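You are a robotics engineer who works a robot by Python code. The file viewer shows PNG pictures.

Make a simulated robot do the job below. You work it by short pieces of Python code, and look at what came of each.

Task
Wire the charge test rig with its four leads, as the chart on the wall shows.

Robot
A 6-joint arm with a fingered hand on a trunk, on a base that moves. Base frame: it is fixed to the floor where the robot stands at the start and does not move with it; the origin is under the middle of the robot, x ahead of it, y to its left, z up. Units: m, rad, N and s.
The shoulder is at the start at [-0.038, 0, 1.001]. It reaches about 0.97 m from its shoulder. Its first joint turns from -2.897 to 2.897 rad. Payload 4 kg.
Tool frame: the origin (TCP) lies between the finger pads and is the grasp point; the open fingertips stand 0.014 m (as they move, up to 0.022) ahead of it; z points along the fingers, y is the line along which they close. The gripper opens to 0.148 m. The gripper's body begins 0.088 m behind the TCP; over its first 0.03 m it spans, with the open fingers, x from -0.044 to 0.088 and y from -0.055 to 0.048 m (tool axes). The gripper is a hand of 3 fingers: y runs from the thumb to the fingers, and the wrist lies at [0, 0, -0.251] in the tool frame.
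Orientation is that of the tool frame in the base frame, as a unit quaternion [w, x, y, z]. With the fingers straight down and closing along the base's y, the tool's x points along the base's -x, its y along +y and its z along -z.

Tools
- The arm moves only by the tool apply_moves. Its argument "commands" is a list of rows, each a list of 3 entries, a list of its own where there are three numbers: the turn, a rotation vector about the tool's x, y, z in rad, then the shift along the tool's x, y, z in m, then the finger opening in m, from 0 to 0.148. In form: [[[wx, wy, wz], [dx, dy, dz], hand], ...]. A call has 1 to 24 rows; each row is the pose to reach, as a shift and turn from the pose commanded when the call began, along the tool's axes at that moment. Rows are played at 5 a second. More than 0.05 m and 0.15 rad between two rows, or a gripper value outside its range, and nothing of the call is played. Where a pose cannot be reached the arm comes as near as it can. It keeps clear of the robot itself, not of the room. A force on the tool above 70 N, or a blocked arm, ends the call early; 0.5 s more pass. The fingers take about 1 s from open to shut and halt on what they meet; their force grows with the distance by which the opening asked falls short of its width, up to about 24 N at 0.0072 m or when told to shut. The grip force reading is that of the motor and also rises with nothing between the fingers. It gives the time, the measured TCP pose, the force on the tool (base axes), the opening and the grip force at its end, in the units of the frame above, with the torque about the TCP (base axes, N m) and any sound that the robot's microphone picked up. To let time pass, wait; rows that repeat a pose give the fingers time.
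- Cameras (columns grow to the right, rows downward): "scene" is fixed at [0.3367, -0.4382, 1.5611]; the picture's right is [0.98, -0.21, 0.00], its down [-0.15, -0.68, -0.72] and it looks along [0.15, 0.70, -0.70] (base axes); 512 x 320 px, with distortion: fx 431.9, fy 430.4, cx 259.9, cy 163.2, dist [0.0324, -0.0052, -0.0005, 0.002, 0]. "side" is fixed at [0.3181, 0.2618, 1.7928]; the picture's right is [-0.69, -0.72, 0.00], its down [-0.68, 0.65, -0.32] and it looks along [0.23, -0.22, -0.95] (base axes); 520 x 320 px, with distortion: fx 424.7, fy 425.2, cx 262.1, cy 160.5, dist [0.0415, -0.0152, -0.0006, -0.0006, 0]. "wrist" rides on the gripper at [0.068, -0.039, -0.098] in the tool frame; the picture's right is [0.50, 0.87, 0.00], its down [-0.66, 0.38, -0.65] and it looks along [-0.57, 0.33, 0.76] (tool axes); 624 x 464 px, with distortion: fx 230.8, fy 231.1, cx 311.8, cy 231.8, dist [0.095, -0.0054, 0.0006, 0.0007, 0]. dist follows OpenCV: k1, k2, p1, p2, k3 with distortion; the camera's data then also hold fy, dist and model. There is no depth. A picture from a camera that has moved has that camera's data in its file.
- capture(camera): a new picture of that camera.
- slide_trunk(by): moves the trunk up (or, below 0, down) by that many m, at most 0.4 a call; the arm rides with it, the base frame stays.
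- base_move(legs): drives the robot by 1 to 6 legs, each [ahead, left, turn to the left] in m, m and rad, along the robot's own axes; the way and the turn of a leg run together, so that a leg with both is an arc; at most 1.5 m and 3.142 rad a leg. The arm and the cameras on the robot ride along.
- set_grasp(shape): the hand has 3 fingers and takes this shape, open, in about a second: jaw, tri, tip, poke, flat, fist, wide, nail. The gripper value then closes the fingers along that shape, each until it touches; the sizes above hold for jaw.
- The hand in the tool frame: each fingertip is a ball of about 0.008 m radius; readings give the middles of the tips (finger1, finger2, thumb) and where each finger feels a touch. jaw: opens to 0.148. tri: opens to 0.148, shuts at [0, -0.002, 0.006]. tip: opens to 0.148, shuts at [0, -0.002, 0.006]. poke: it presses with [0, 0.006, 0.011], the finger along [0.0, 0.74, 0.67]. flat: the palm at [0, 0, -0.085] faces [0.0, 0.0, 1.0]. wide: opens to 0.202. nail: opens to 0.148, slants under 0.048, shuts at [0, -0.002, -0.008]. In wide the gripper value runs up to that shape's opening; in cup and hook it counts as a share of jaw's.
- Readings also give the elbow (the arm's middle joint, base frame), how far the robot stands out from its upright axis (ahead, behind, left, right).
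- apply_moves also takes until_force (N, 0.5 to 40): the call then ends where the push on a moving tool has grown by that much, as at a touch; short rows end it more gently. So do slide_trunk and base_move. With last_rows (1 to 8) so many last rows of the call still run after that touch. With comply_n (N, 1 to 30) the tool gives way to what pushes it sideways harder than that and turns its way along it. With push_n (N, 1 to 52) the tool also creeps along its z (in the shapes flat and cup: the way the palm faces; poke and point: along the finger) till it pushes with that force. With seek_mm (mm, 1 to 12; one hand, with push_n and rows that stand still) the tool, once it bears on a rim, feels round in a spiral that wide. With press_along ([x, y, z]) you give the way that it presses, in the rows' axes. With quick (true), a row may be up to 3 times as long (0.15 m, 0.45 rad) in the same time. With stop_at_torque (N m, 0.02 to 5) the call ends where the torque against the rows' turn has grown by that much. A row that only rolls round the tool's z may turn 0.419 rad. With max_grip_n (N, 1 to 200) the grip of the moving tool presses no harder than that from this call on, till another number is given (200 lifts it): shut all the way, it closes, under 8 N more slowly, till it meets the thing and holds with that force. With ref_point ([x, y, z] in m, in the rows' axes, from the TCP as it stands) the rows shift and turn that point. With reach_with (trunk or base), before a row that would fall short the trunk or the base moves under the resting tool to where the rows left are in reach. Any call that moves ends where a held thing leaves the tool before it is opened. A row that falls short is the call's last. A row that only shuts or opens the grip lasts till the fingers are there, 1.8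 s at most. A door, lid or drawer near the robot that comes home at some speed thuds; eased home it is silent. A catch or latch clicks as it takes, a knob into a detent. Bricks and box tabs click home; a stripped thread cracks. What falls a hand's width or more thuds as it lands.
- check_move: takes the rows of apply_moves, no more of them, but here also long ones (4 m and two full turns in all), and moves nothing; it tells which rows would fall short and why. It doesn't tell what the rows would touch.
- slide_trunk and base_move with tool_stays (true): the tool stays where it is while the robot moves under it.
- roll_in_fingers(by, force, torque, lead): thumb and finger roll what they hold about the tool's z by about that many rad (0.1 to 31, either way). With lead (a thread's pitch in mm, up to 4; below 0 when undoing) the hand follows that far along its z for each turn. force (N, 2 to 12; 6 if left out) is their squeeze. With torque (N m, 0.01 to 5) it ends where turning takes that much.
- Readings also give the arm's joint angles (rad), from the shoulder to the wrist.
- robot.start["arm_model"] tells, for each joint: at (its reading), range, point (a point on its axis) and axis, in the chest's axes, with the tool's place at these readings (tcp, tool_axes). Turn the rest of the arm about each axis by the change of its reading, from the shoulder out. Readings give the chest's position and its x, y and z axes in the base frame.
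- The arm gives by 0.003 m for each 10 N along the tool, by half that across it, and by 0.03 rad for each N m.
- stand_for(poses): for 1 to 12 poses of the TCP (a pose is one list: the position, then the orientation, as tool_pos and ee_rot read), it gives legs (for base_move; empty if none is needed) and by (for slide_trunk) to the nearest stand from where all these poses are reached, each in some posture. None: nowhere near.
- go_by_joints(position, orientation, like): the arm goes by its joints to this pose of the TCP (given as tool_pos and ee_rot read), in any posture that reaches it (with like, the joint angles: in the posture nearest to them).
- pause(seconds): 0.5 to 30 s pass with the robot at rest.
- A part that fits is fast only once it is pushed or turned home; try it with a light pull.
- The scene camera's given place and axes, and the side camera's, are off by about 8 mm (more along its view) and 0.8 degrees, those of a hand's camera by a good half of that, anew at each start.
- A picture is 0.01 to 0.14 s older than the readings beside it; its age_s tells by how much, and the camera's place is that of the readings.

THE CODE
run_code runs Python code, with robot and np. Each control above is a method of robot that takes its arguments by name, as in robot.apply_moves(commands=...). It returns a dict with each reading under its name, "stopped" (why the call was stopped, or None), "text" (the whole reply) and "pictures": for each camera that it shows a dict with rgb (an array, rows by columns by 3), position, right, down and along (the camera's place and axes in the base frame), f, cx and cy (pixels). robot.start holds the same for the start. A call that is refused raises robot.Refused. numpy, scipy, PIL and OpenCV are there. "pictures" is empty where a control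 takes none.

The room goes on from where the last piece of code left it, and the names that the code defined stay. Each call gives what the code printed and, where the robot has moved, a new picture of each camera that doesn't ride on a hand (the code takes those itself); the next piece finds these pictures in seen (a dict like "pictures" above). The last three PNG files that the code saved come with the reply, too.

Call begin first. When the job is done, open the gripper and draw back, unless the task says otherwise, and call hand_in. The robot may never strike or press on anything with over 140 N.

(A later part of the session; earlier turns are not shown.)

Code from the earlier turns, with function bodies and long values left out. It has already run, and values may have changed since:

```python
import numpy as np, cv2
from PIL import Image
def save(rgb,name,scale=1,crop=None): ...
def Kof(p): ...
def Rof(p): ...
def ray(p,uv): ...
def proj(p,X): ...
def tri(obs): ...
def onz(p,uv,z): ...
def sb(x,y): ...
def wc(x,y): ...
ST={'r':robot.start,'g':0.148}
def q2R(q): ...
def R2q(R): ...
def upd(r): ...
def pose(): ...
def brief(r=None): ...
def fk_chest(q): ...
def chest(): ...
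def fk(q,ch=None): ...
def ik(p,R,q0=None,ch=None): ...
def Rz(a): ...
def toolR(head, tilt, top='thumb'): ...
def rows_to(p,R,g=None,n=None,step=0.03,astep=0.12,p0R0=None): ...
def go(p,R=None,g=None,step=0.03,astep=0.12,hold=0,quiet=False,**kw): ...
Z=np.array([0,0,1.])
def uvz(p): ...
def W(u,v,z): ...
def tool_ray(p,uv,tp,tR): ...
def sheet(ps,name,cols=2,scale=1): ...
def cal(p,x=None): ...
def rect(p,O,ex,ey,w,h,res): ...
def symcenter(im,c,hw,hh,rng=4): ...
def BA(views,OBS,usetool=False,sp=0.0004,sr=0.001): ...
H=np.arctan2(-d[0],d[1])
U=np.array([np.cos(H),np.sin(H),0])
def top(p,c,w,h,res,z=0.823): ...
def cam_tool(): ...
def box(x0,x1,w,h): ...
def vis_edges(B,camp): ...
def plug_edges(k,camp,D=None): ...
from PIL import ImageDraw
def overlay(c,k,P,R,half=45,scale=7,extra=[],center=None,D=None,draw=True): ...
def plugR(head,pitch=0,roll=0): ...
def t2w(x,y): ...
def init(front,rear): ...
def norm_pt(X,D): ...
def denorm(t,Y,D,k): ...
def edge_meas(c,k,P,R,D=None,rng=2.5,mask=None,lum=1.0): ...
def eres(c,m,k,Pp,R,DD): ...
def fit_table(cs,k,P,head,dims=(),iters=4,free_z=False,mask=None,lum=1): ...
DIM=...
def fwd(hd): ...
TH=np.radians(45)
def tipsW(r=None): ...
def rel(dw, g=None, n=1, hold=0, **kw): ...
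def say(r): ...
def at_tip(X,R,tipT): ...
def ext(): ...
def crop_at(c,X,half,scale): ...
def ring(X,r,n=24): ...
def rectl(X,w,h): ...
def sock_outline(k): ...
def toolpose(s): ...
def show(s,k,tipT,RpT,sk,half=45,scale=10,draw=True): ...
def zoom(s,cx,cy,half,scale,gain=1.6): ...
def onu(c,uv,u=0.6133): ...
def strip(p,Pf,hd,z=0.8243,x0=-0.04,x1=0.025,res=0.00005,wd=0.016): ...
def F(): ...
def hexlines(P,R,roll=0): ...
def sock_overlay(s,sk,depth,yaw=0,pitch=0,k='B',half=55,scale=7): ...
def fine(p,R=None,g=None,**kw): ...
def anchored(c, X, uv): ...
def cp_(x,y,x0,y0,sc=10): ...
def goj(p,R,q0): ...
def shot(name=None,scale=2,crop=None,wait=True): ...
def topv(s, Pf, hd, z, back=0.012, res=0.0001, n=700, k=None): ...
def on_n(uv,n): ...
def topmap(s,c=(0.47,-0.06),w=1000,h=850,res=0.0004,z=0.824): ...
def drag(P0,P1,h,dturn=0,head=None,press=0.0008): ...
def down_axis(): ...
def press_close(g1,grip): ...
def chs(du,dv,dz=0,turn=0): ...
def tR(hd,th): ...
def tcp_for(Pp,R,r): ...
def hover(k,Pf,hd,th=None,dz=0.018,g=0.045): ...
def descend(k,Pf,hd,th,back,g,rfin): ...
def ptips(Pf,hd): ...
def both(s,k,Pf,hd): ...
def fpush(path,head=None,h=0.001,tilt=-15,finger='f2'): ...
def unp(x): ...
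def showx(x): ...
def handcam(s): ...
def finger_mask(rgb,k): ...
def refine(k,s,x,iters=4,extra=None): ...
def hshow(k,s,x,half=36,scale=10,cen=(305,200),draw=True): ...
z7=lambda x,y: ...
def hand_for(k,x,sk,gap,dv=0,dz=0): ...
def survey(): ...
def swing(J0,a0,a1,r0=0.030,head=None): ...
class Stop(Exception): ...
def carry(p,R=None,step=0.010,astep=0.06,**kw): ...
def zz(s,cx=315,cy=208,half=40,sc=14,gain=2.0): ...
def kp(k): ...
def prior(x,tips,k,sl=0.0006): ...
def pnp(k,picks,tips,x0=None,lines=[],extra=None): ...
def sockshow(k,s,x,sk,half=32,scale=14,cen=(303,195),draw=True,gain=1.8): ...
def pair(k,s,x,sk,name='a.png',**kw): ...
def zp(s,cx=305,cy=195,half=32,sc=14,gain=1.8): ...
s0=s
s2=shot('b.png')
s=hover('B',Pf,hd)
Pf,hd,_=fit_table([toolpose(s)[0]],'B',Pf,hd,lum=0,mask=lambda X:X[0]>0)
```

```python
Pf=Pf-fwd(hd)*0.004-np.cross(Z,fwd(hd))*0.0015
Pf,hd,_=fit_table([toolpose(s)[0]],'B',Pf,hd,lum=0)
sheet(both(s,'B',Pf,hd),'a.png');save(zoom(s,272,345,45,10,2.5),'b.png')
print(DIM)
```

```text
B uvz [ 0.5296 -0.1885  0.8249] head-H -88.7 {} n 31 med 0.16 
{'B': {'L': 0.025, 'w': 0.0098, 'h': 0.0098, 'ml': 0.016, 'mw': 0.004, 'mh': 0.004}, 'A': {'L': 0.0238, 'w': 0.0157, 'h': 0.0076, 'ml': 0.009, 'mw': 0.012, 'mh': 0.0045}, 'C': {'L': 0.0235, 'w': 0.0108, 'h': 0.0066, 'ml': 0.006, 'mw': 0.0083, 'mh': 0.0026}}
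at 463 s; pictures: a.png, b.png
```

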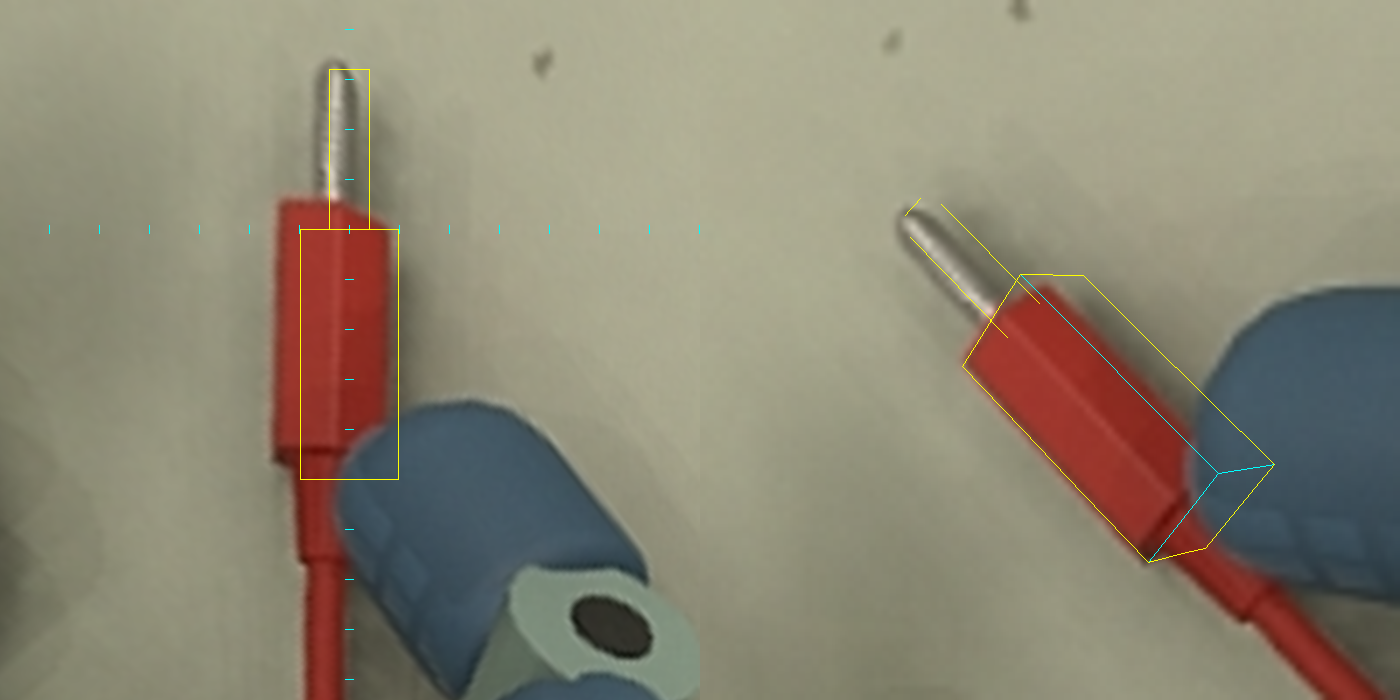

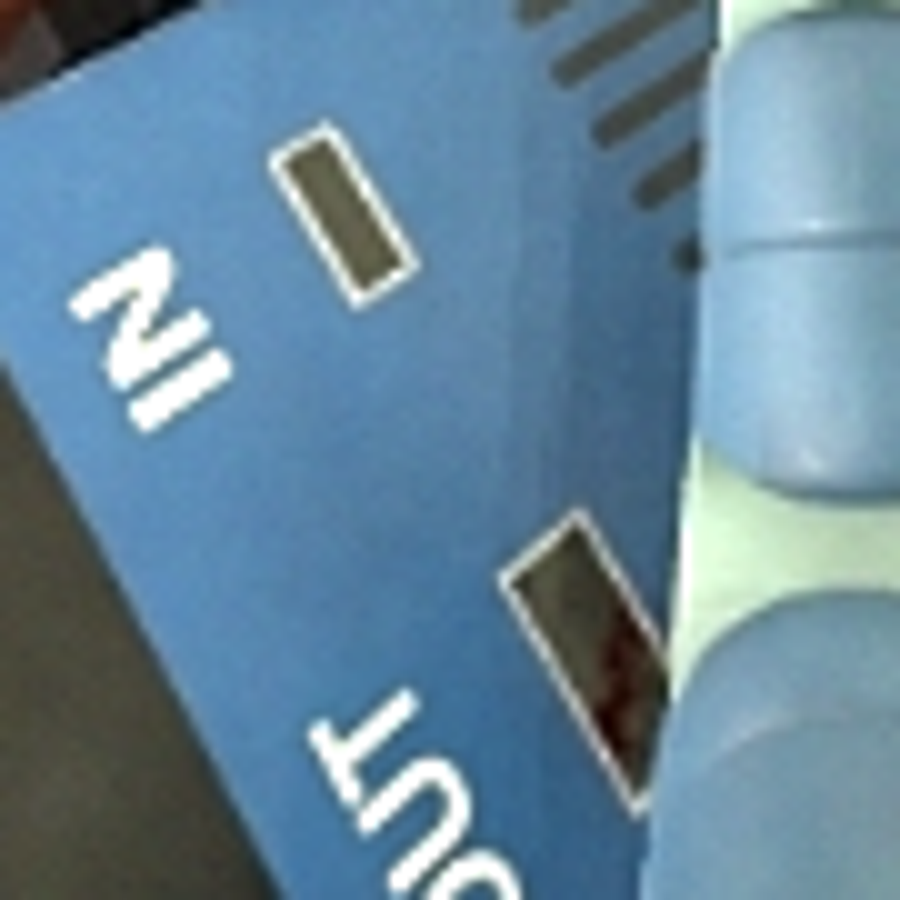

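```python
def adj(k,Pf,hd,tip,end,back=0.012,res=0.0001,n=700):
    f=fwd(hd);l=np.cross(Z,f);w=lambda q:Pf+f*(((n-1)/2-q[1])*res-back)+l*((n-1)/2-q[0])*res
    a,b=w(tip),w(end);d=(a-b)/np.linalg.norm(a-b);D=DIM[k]
    P=0.5*((a-d*D['ml'])+(b+d*(D['L']+0.010)));h=np.arctan2(d[1],d[0]);print('  len',np.linalg.norm(a-b).round(4),'uvz',uvz(P),'head',np.degrees(h-H).round(1));return P,h
Pf,hd=adj('B',Pf,hd,(336,62),(324,565))
s=descend('B',Pf,hd,TH,0.019,0.020,0.0105)
sheet(both(s,'B',Pf,hd),'a.png');print(ST['r']['fingertips'])
```

```text
len 0.0503 uvz [ 0.5313 -0.1895  0.8249] head -90.0
  ! ['touch: [-, [-0.0121, 0.0122, 0.0146], -]', "stopped in row 9: the force on the tool changed by as much as was asked; the commanded pose now lies on the row's line, as far along as the tool got"]
  uvz [ 0.5318 -0.1702  0.8389] F(uvz) [ 0.2 -0.4  1. ] mean w 0.0214 ff 0.1 ['touch: [-, [-0.012, 0.0119, 0.0147], -]']
  tips in plug frame mm [[-19.7, -14.5, 9.4], [-22.4, 15.4, 9.4], [-1.9, 0.8, 27.6]]
[[0.0149, 0.007, 0.0065], [-0.015, 0.0088, 0.0046], [-0.0003, -0.0185, 0.0061]]
at 468 s; pictures: scene, side, a.png
```

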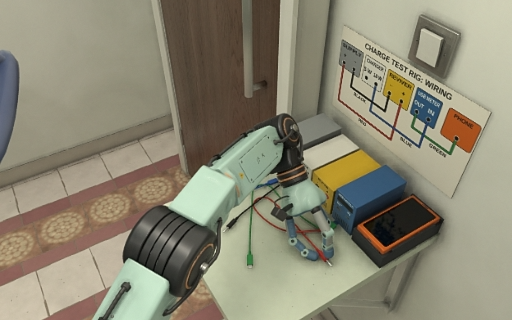

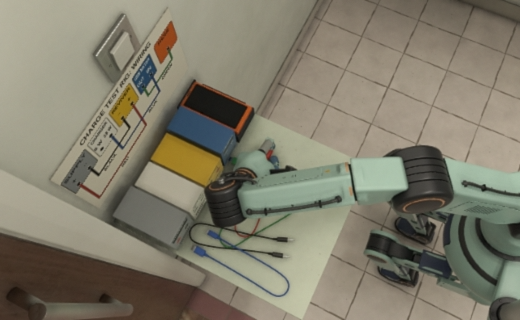

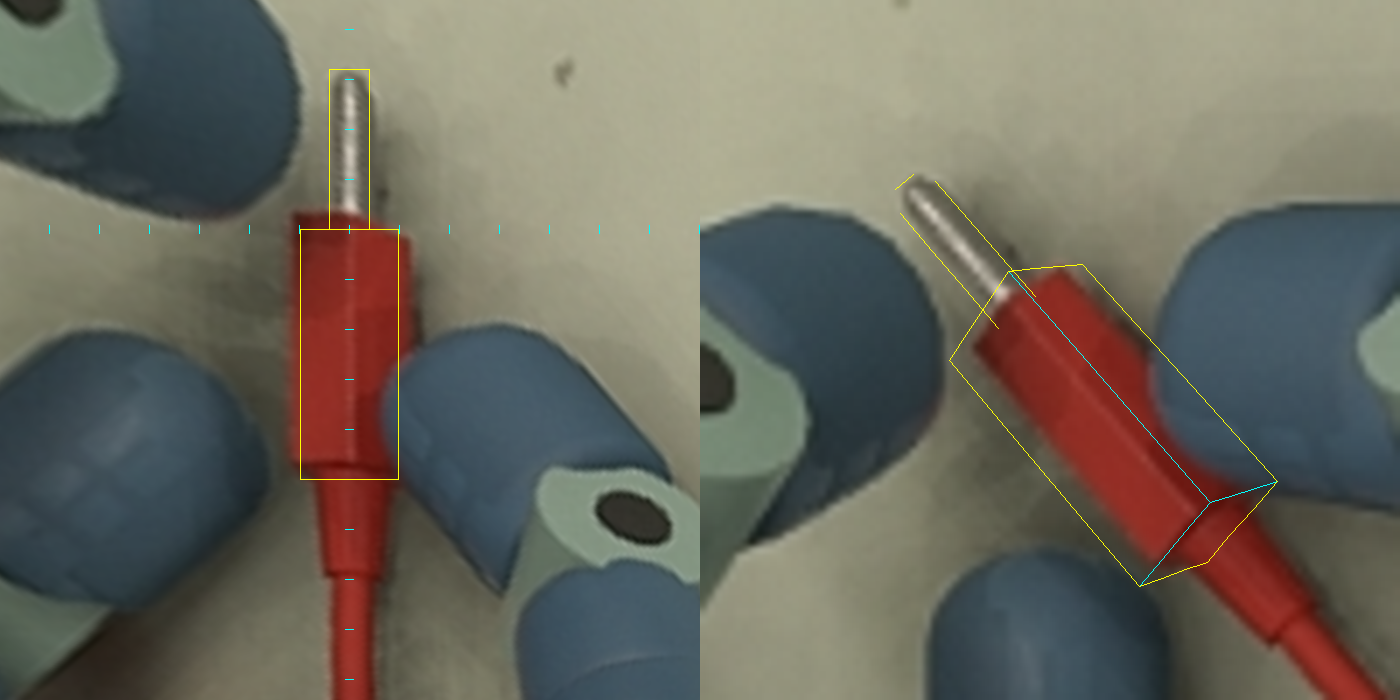

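```python
def rows(seq,**kw):
    # seq of (shift in base axes from the commanded pose, opening)
    R=pose()[1];rs=[[[0,0,0],list(map(float,R.T@np.array(d))),float(g)] for d,g in seq];ST['g']=seq[-1][1]
    r=upd(robot.apply_moves(commands=rs,**kw));say(r);print('   tips',(np.array(r['fingertips'])*1000).round(1).tolist());return r
rows([(-Z*0.0005,0.014),(-Z*0.0015,0.008),(-Z*0.002,0.004),(-Z*0.002,0.004),(-Z*0.002,0.004)],max_grip_n=7)
ptips(Pf,hd)
s1=shot(wait=False)
rows([(Z*0.004,0.004),(Z*0.008,0.004),(Z*0.012,0.004)])
s=shot(wait=False)
sheet([zoom(s1,325,205,45,10,1.5),zoom(s,325,205,45,10,1.5)],'a.png')
```

```text
uvz [ 0.532  -0.17    0.8379] F(uvz) [ 0.2 -0.1 -0.3] mean w 0.0142 ff 7.5 ['touch: [[0.0044, 0.0049, 0.0086], [-0.0039, 0.0064, 0.0092], -]']
   tips [[8.5, 2.8, 3.0], [-9.4, 3.4, 3.3], [-0.1, -9.6, 3.3]]
  tips in plug frame mm [[-19.3, -7.8, 13.8], [-19.6, 10.1, 13.1], [-10.4, 0.9, 22.3]]
  uvz [ 0.5315 -0.1709  0.8501] F(uvz) [-0.2  0.9 -0.3]  w 0.0142 ff 6.9 ['touch: [[0.0041, 0.0061, 0.008], [-0.0043, 0.0058, 0.0088], -]']
   tips [[8.5, 2.8, 3.0], [-9.4, 3.4, 3.3], [-0.1, -9.6, 3.3]]
at 480 s; pictures: scene, side, a.png
```

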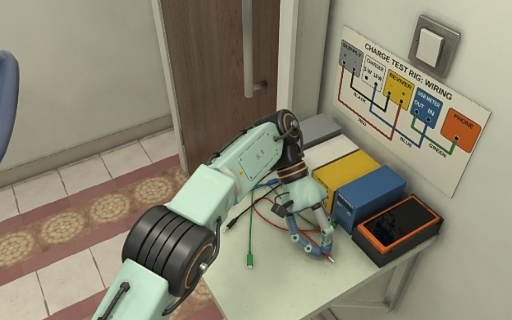

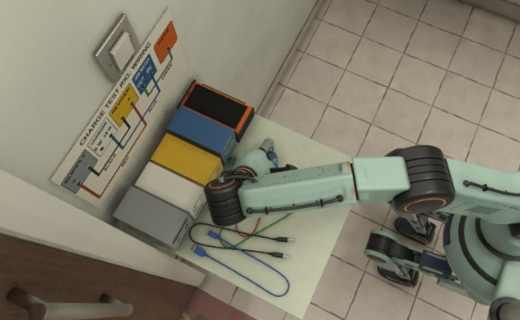

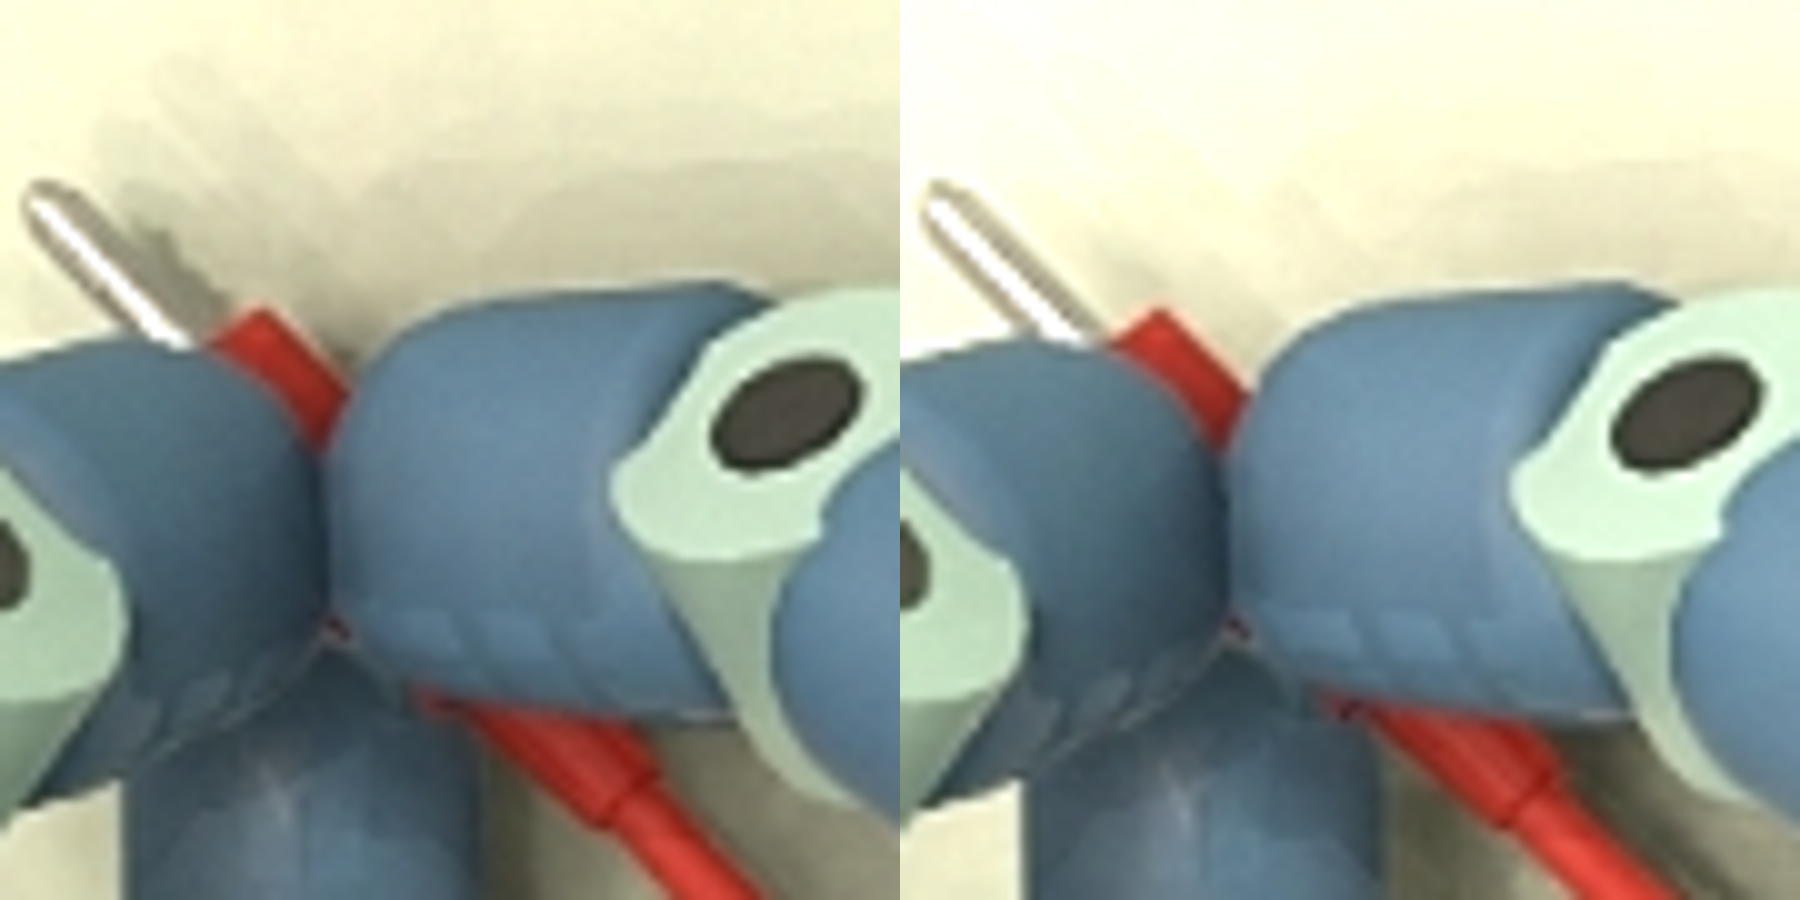

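```python
def px(q,cx,cy,half,sc): return (cx-half+(q[0]+.5)/sc-.5,cy-half+(q[1]+.5)/sc-.5)
x=pnp('B',{'tip':px((33,190),325,205,45,10),'end':px((632,797),325,205,45,10)},s['tips'])
CL=W(0.6133,-0.103,0.911);CR=W(0.6133,-0.1645,0.911)
def on_corner(k,x,C,hc,af,dz=0):
    P_,R_=unp(x);R=tR(hc,TH)
    yaw=np.arctan2((R@R_)[1,0],(R@R_)[0,0])-hc;R=Rz(-yaw)@R
    P=C+fwd(hc)*af+Z*(DIM[k]['h']/2+dz)
    return P-R@P_,R
hc=H-np.radians(45)
p,R=on_corner('B',x,CL,hc,0.0215,0.012);print(uvz(p),ik(p,R))
p0,R0=pose()
carry(p0+Z*0.04,step=0.012)
carry(p-fwd(hc)*0.04+Z*0.01,R,step=0.012)
carry(p,R,step=0.012)
s=shot('b.png');say(ST['r'])
```

```text
  plug in hand: front face fwd/left/up mm [ 22.1   1.3 -10.6] yaw,pitch,roll deg [2.2 3.4 0. ]
  res [ 0.  -0.   0.   0.   0.   0.4  0.1  0. ]
  sd [0.4 0.5 0.8 0.9 1.5 0.1]
[ 0.6125 -0.1029  0.9385] (array([-0.6158,  0.5839,  0.    ,  0.8432, -0.9268,  1.437 , -1.6232]), 9.520735150078599e-09)
  ! ['touch: [[0.0042, 0.0036, 0.0069], [-0.0038, 0.0054, 0.0088], -]']
  ! ['touch: [[0.0044, 0.0044, 0.0057], [-0.0031, 0.0059, 0.0086], -]']
  ! ['touch: [[0.0044, 0.0031, 0.0068], [-0.0039, 0.0064, 0.0088], -]']
  uvz [ 0.6096 -0.1034  0.9394] F(uvz) [-0.4 -0.3  0.1] mean w 0.0141 ff 6.6 ['touch: [[0.0047, 0.004, 0.0069], [-0.0044, 0.0057, 0.009], -]']
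at 488 s; pictures: scene, side, b.png
```

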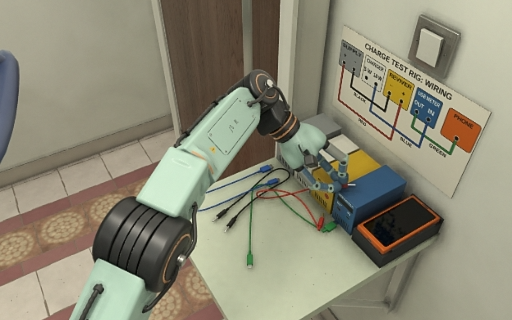

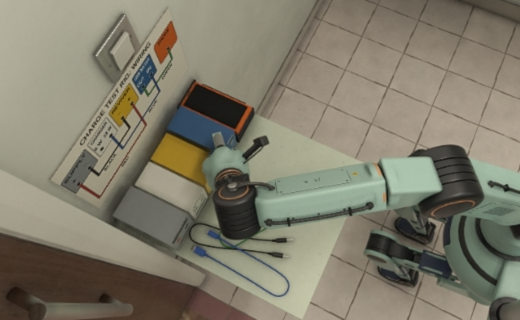

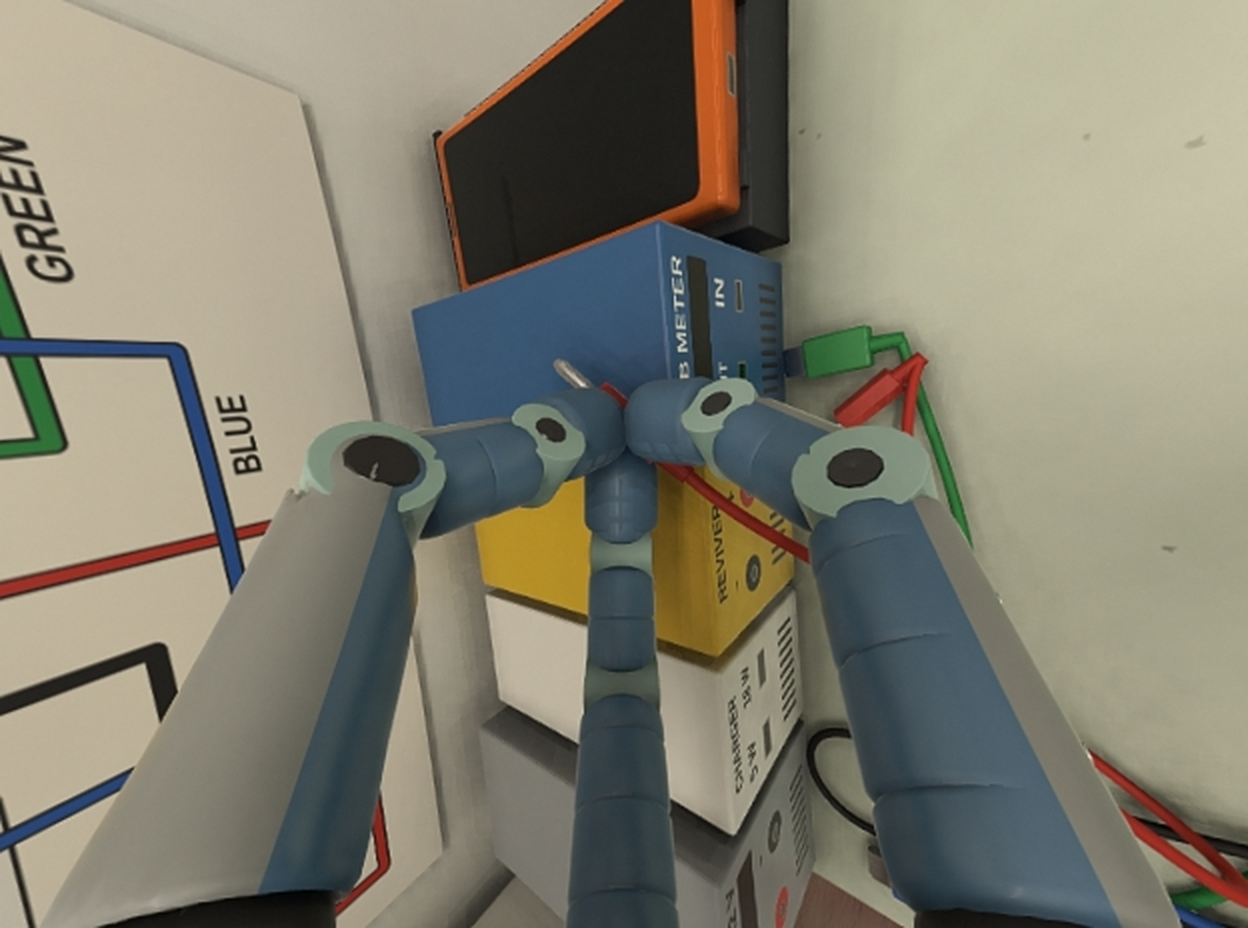

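```python
def lines_on(s,L,cx=325,cy=205,half=110,sc=5,gain=1.4):
    c=toolpose(s)[0];im=Image.fromarray(zoom(s,cx,cy,half,sc,gain));d=ImageDraw.Draw(im)
    for A_,B_ in L:
        q=(proj(c,np.array([A_+(B_-A_)*t for t in np.linspace(0,1,8)]))-[cx-half,cy-half]+.5)*sc-.5;d.line([tuple(a) for a in q],fill=(255,0,255))
    return np.array(im)
def plugW(s,x):
    c,pt,Rt=toolpose(s);P_,R_=unp(x);return pt+Rt@P_,Rt@R_
Pw,Rw=plugW(s,x)
print('corner in plug frame',((CL-Pw)@Rw*1000).round(1),uvz(toolpose(s)[1]))
L=[(CL,CR),(CL,CL+U*0.12),(CR,CR+U*0.12),(CR,CR-Z*0.091),(Pw+Rw[:,0]*0.016,Pw-Rw[:,0]*0.035)]
save(lines_on(s,L),'a.png')
```

```text
corner in plug frame [-21.5   2.9 -16.7] [ 0.6096 -0.1042  0.9396]
at 488 s; pictures: a.png
```

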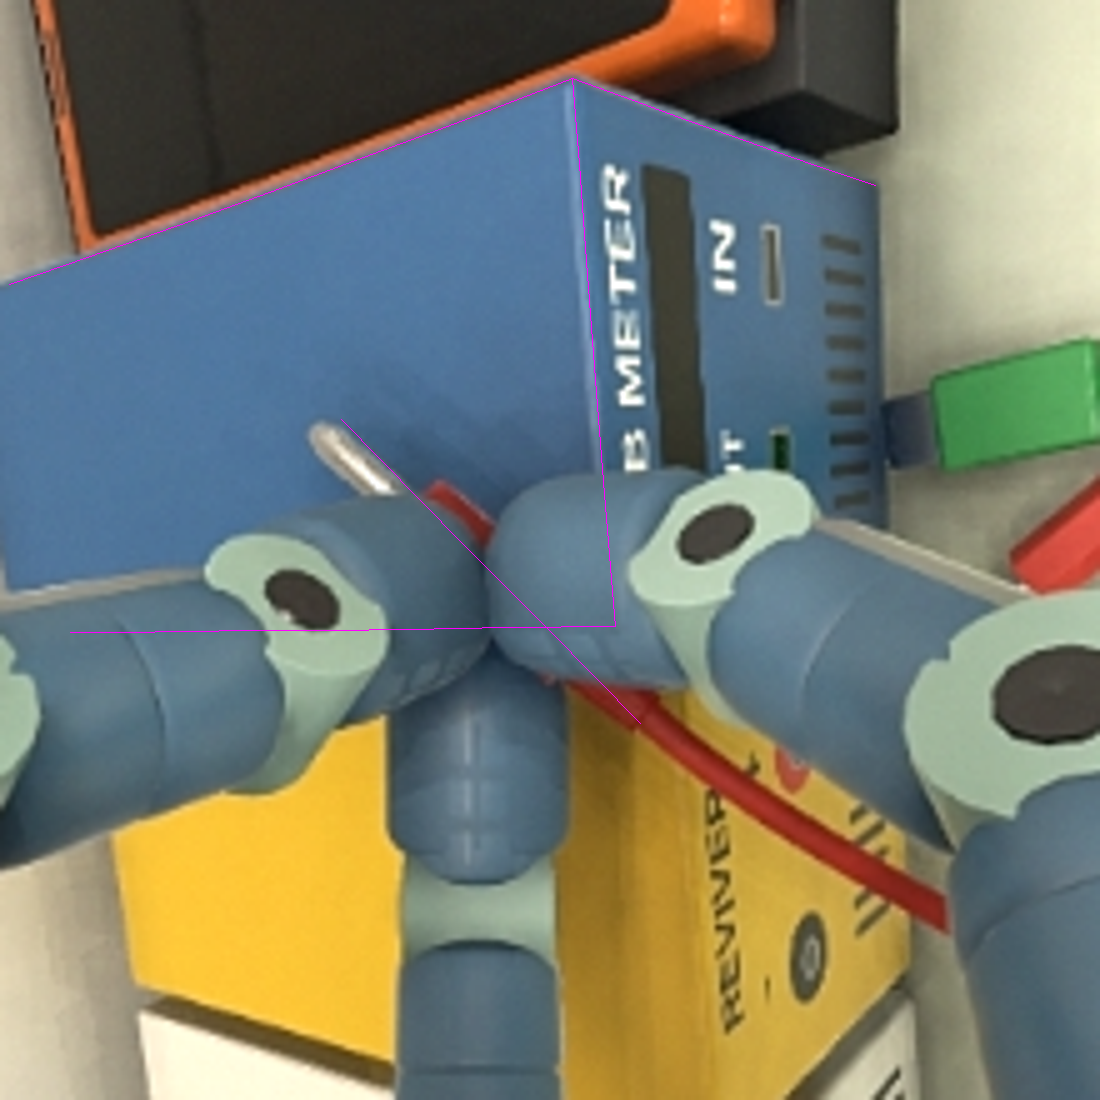

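```python
x=pnp('B',{'tip':px((316,428),325,205,110,5),'end':px((647,716),325,205,110,5)},s['tips'],x0=x)
Pw,Rw=plugW(s,x);f=fwd(hc);l=np.cross(Z,f)
mid=Pw-Rw[:,0]*0.012
tgt=CL+f*(0.0215-0.012)+Z*0.0049
d=tgt-mid;print(d@f,d@l,d[2])
rel(d*[1,1,0]+Z*(d[2]+0.004),n=3,hold=1)
rel(-Z*0.007,n=7,until_force=1.2)
s=shot();say(ST['r'])
Pw,Rw=plugW(s,x)
print('corner in plug frame',((CL-Pw)@Rw*1000).round(1),uvz(Pw),uvz(Pw-Rw[:,0]*0.025))
L=[(CL,CR),(CL,CL+U*0.12),(CR,CR+U*0.12),(CR,CR-Z*0.091),(Pw+Rw[:,0]*0.016,Pw-Rw[:,0]*0.035)]
save(lines_on(s,L,half=60,sc=9),'a.png')
```

```text
plug in hand: front face fwd/left/up mm [22.1  1.9 -8.5] yaw,pitch,roll deg [3.6 9.4 0. ]
  res [-0.  -0.1  0.   0.   0.1  0.7  0.4  0. ]
  sd [0.4 0.5 0.8 1.  1.7 0.1]
0.0009375141034302064 0.0026779434780955435 -0.01328123556365024
  uvz [ 0.6142 -0.1012  0.9287] F(uvz) [ 0.5 -0.3 -0.3]  w 0.0141 ff 7.5 ['touch: [[0.003, 0.0041, 0.006], [-0.0047, 0.0051, 0.0086], -]']
  uvz [ 0.614  -0.1013  0.9284] F(uvz) [0.  0.9 0.3]  w 0.0141 ff 7.5 ['touch: [[0.0037, 0.0028, 0.0058], [-0.0038, 0.0056, 0.0081], -]', "stopped in row 3: the force on the tool changed by as much as was asked; the commanded pose now lies on the row's line, as far along as the tool got"]
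  uvz [ 0.614  -0.1013  0.9284] F(uvz) [0.2 0.  0.6] mean w 0.0141 ff 7.2 ['touch: [[0.0044, 0.0028, 0.0066], [-0.0037, 0.0054, 0.0084], -]']
corner in plug frame [-23.5  -1.3  -6. ] [ 0.6303 -0.1174  0.9209] [ 0.6124 -0.1003  0.9167]
at 493 s; pictures: scene, side, a.png
```

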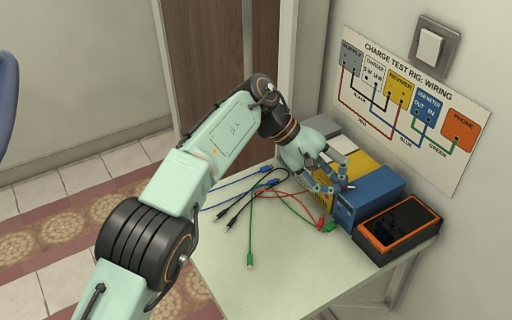

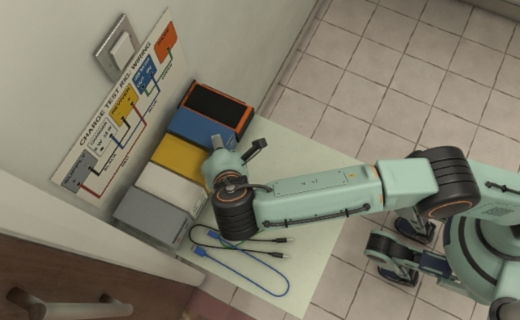

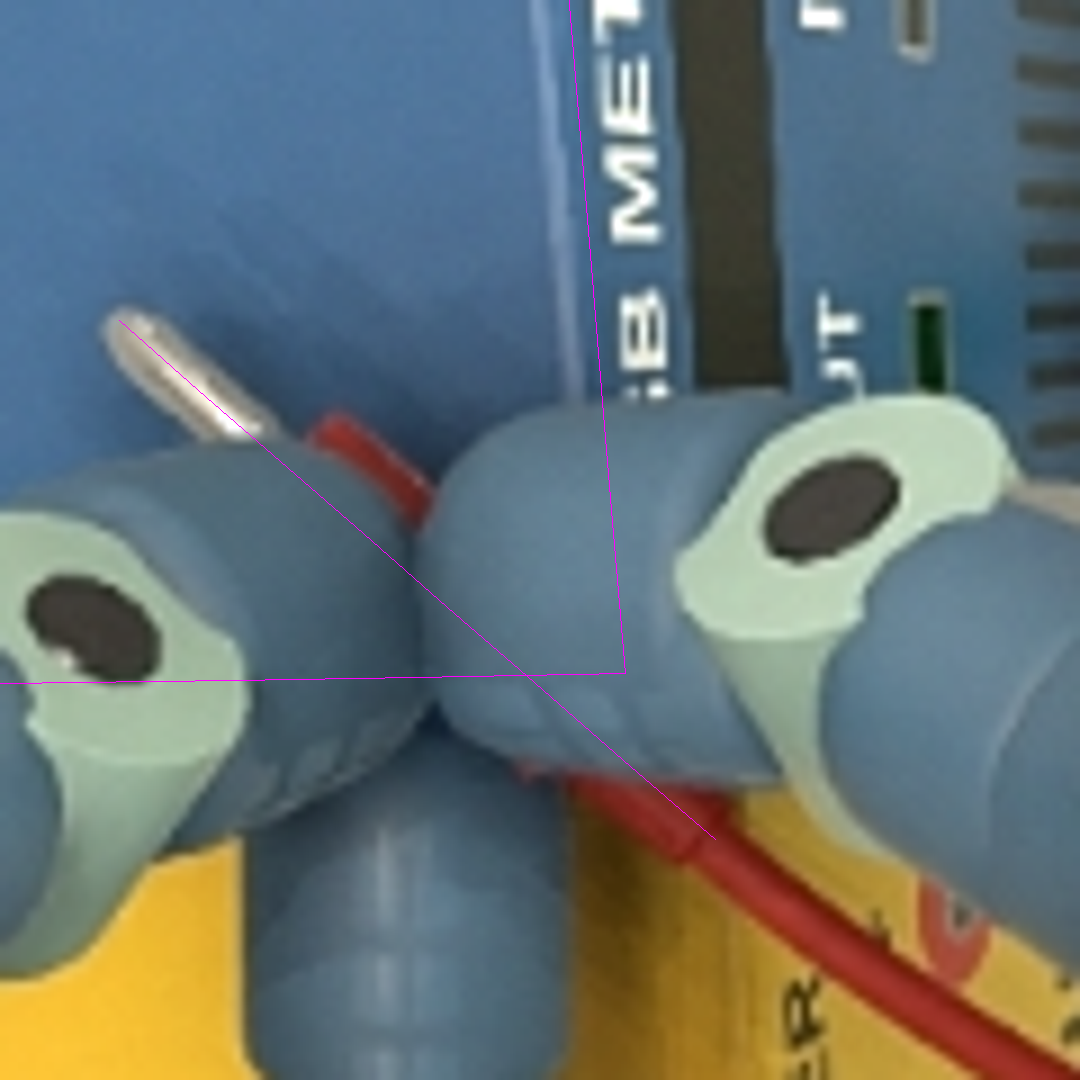

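```python
rows([(-Z*0.001,0.004),(-Z*0.002,0.004),(-Z*0.002,0.004),(-Z*0.002,0.004)])
s1=shot(wait=False)
rows([(Z*0,0.014),(-Z*0.0005,0.0185),(-Z*0.0015,0.0185),(-Z*0.0025,0.0185)])
s=shot(wait=False)
Pc=CL+f*0.0223
ptips(Pc,hc)
sheet([zoom(s1,325,205,50,9,1.5),zoom(s,325,205,50,9,1.5)],'a.png')
```

```text
uvz [ 0.6134 -0.1004  0.9278] F(uvz) [ 0.1 -0.1  3.1] mean w 0.0141 ff 7.0 ['touch: [[0.0038, 0.0026, 0.0047], [-0.0038, 0.0042, 0.0065], -]']
   tips [[7.2, 3.0, 3.1], [-9.1, 2.5, 2.9], [-0.1, -9.6, 3.3]]
  uvz [ 0.6138 -0.1013  0.9247] F(uvz) [-0.1  0.   0.6]  w 0.0183 ff 0.1 []
   tips [[15.0, 7.5, 5.5], [-15.3, 9.1, 6.1], [-0.9, -18.3, 6.1]]
  tips in plug frame mm [[-25.2, -13.4, 95.5], [-24.6, 16.9, 93.9], [-5.9, 1.8, 113.4]]
at 497 s; pictures: scene, side, a.png
```

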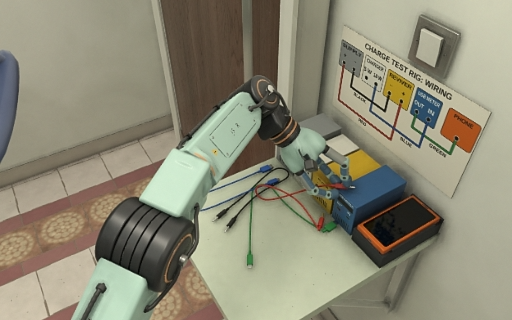

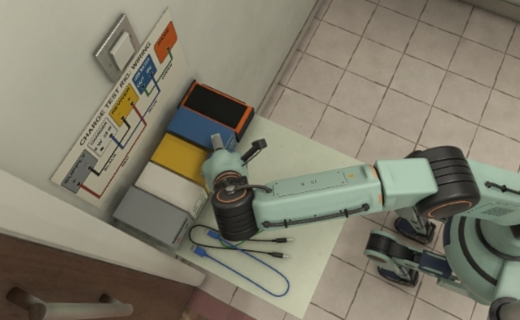

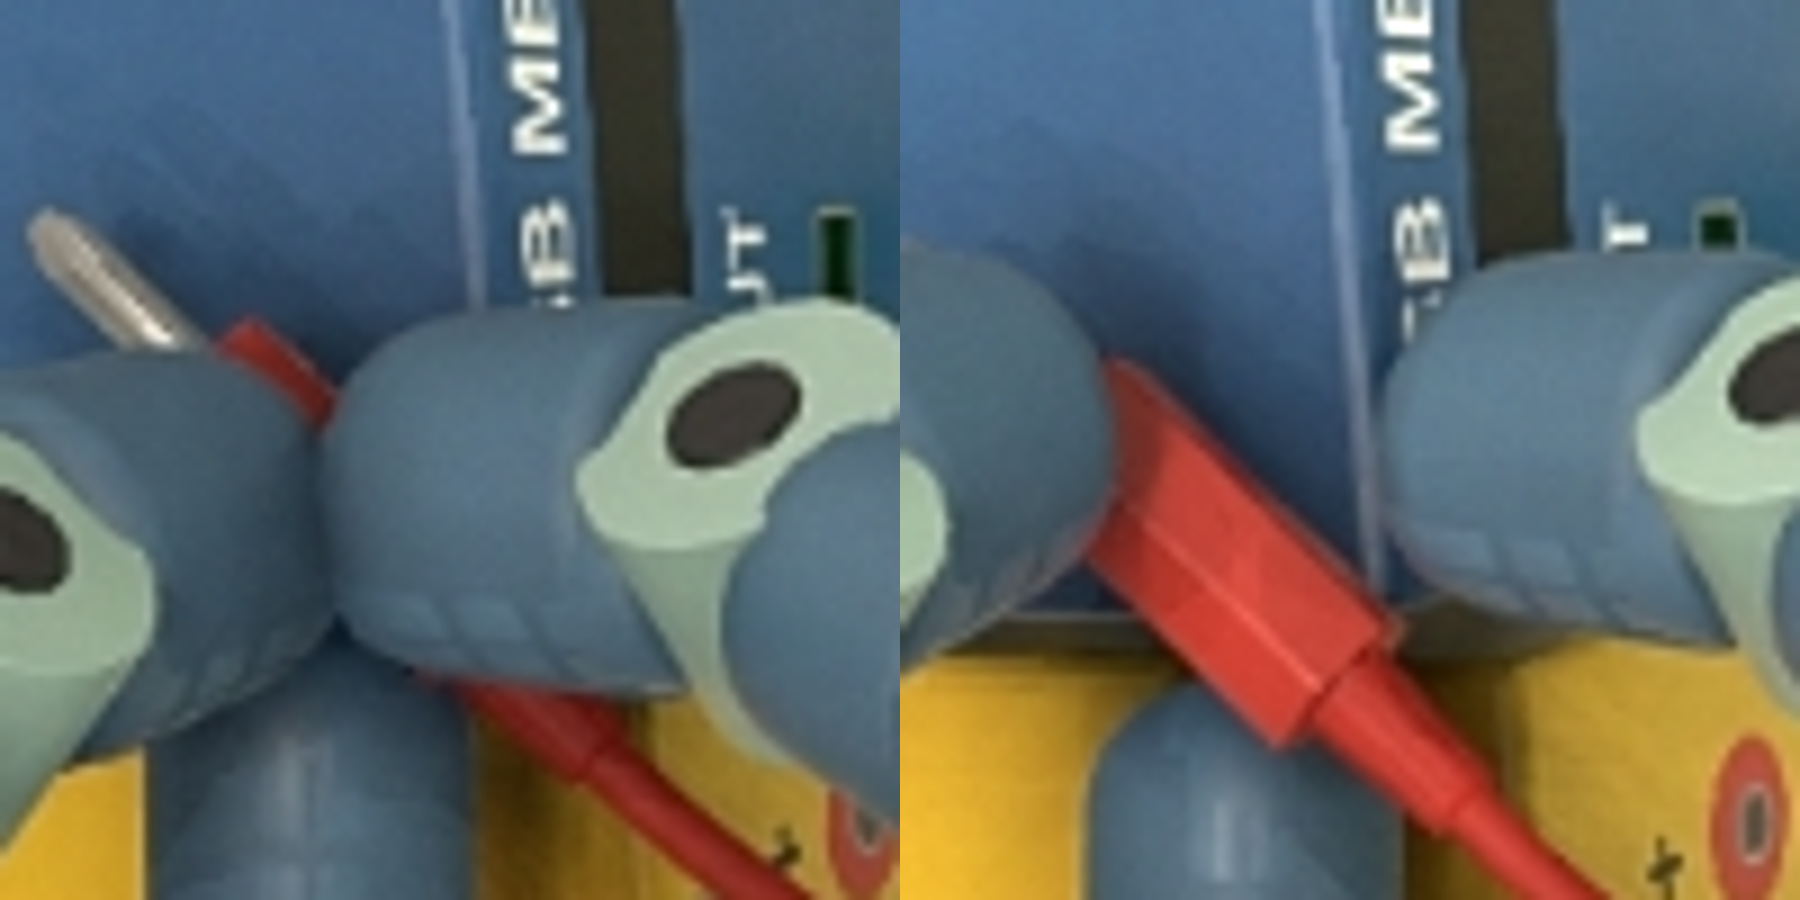

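```python
Pc=CL+f*0.0223+Z*0.0049
sheet([topv(s,Pc,hc,0.916,k='B'),topv(s,Pc,hc,0.911)],'a.png');save(s['rgb'],'b.png',2)
```

```text
at 497 s; pictures: a.png, b.png
```

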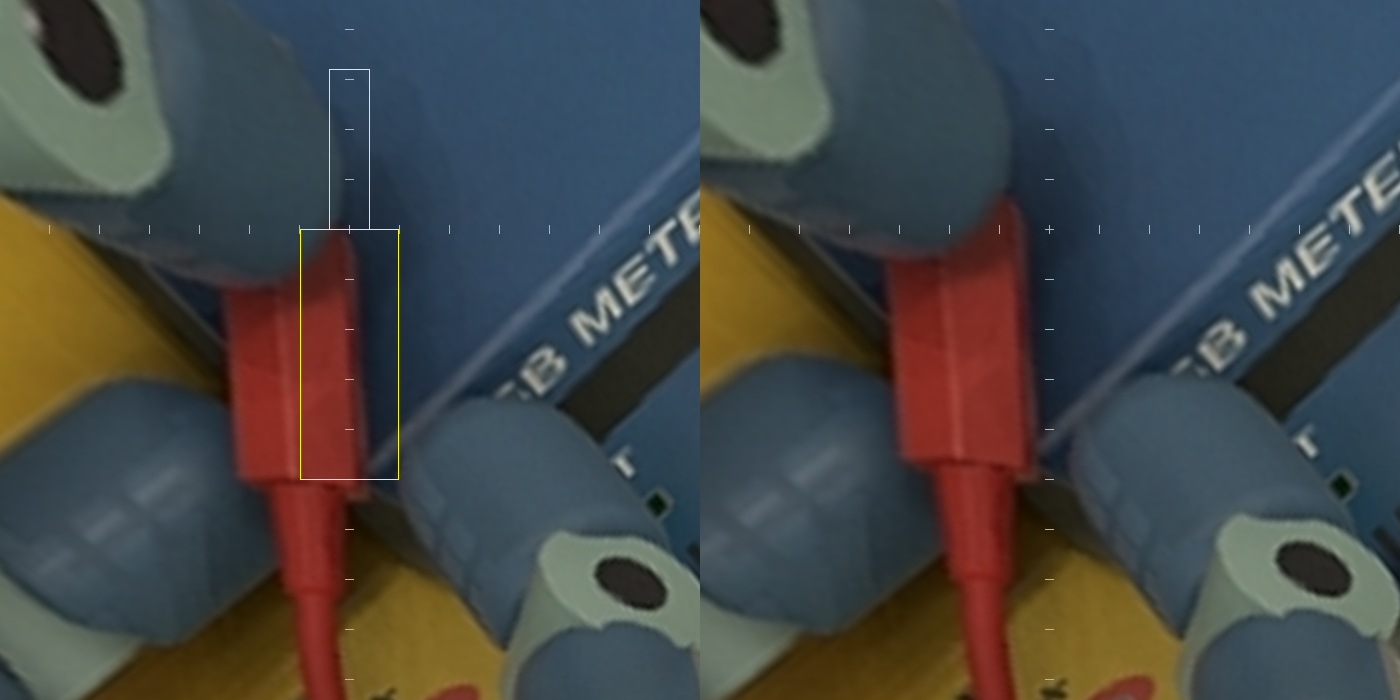

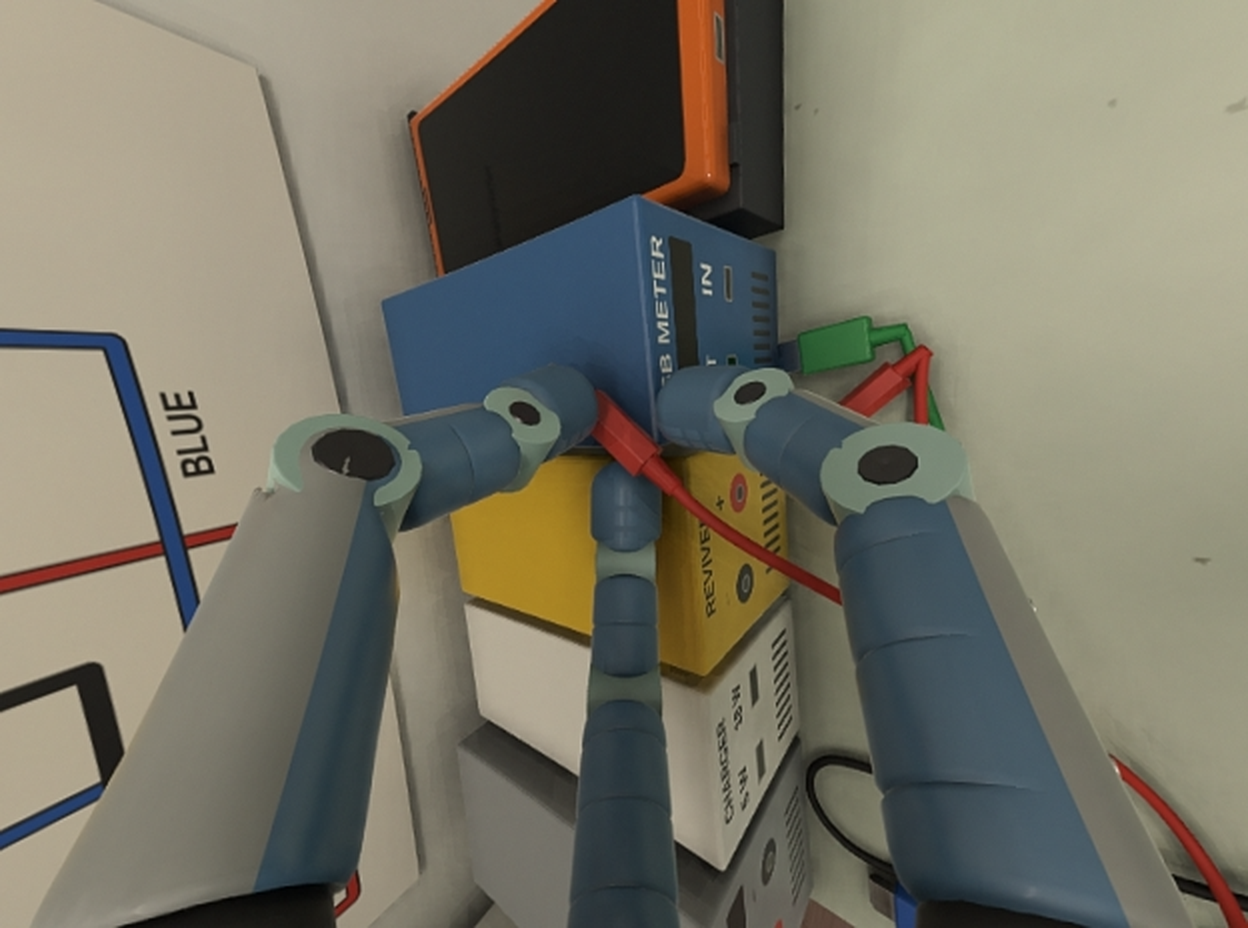

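```python
rows([(f*0.0025+Z*0.0005,0.0185),(f*0.0025+Z*0.0005,0.0185)])
rows([(Z*0,0.004)]*3,max_grip_n=9)
ptips(Pc,hc)
s1=shot(wait=False)
rows([(Z*0.004,0.004),(Z*0.008,0.004),(Z*0.012,0.004)])
s=shot(wait=False)
sheet([zoom(s1,325,205,50,9,1.5),zoom(s,325,205,50,9,1.5)],'a.png')
```

```text
uvz [ 0.6161 -0.1031  0.9245] F(uvz) [ 0.1 -0.4  0.2]  w 0.0182 ff 0.2 []
   tips [[15.0, 7.5, 5.5], [-15.3, 9.1, 6.1], [-0.9, -18.3, 6.1]]
  uvz [ 0.6158 -0.1026  0.925 ] F(uvz) [-0.5  1.4  0.3] mean w 0.0118 ff 9.3 ['touch: [[0.0075, 0.0041, 0.0083], [-0.0071, 0.0033, 0.0088], [0.0022, -0.0064, 0.0078]]']
   tips [[10.8, 5.6, 4.6], [-11.0, 6.2, 6.1], [0.1, -9.6, 3.4]]
  tips in plug frame mm [[-22.0, -8.8, 97.8], [-20.4, 13.0, 96.3], [-11.7, 1.5, 109.4]]
  uvz [ 0.6146 -0.1024  0.9352] F(uvz) [ 0.6  0.6 -0.1]  w 0.0121 ff 6.4 ['touch: [[0.0062, 0.0035, 0.0033], [-0.0045, 0.0031, 0.0045], [0.0004, -0.0056, 0.0066]]']
   tips [[11.0, 5.0, 5.0], [-11.3, 4.5, 4.7], [0.1, -9.6, 3.4]]
at 500 s; pictures: scene, side, a.png
```

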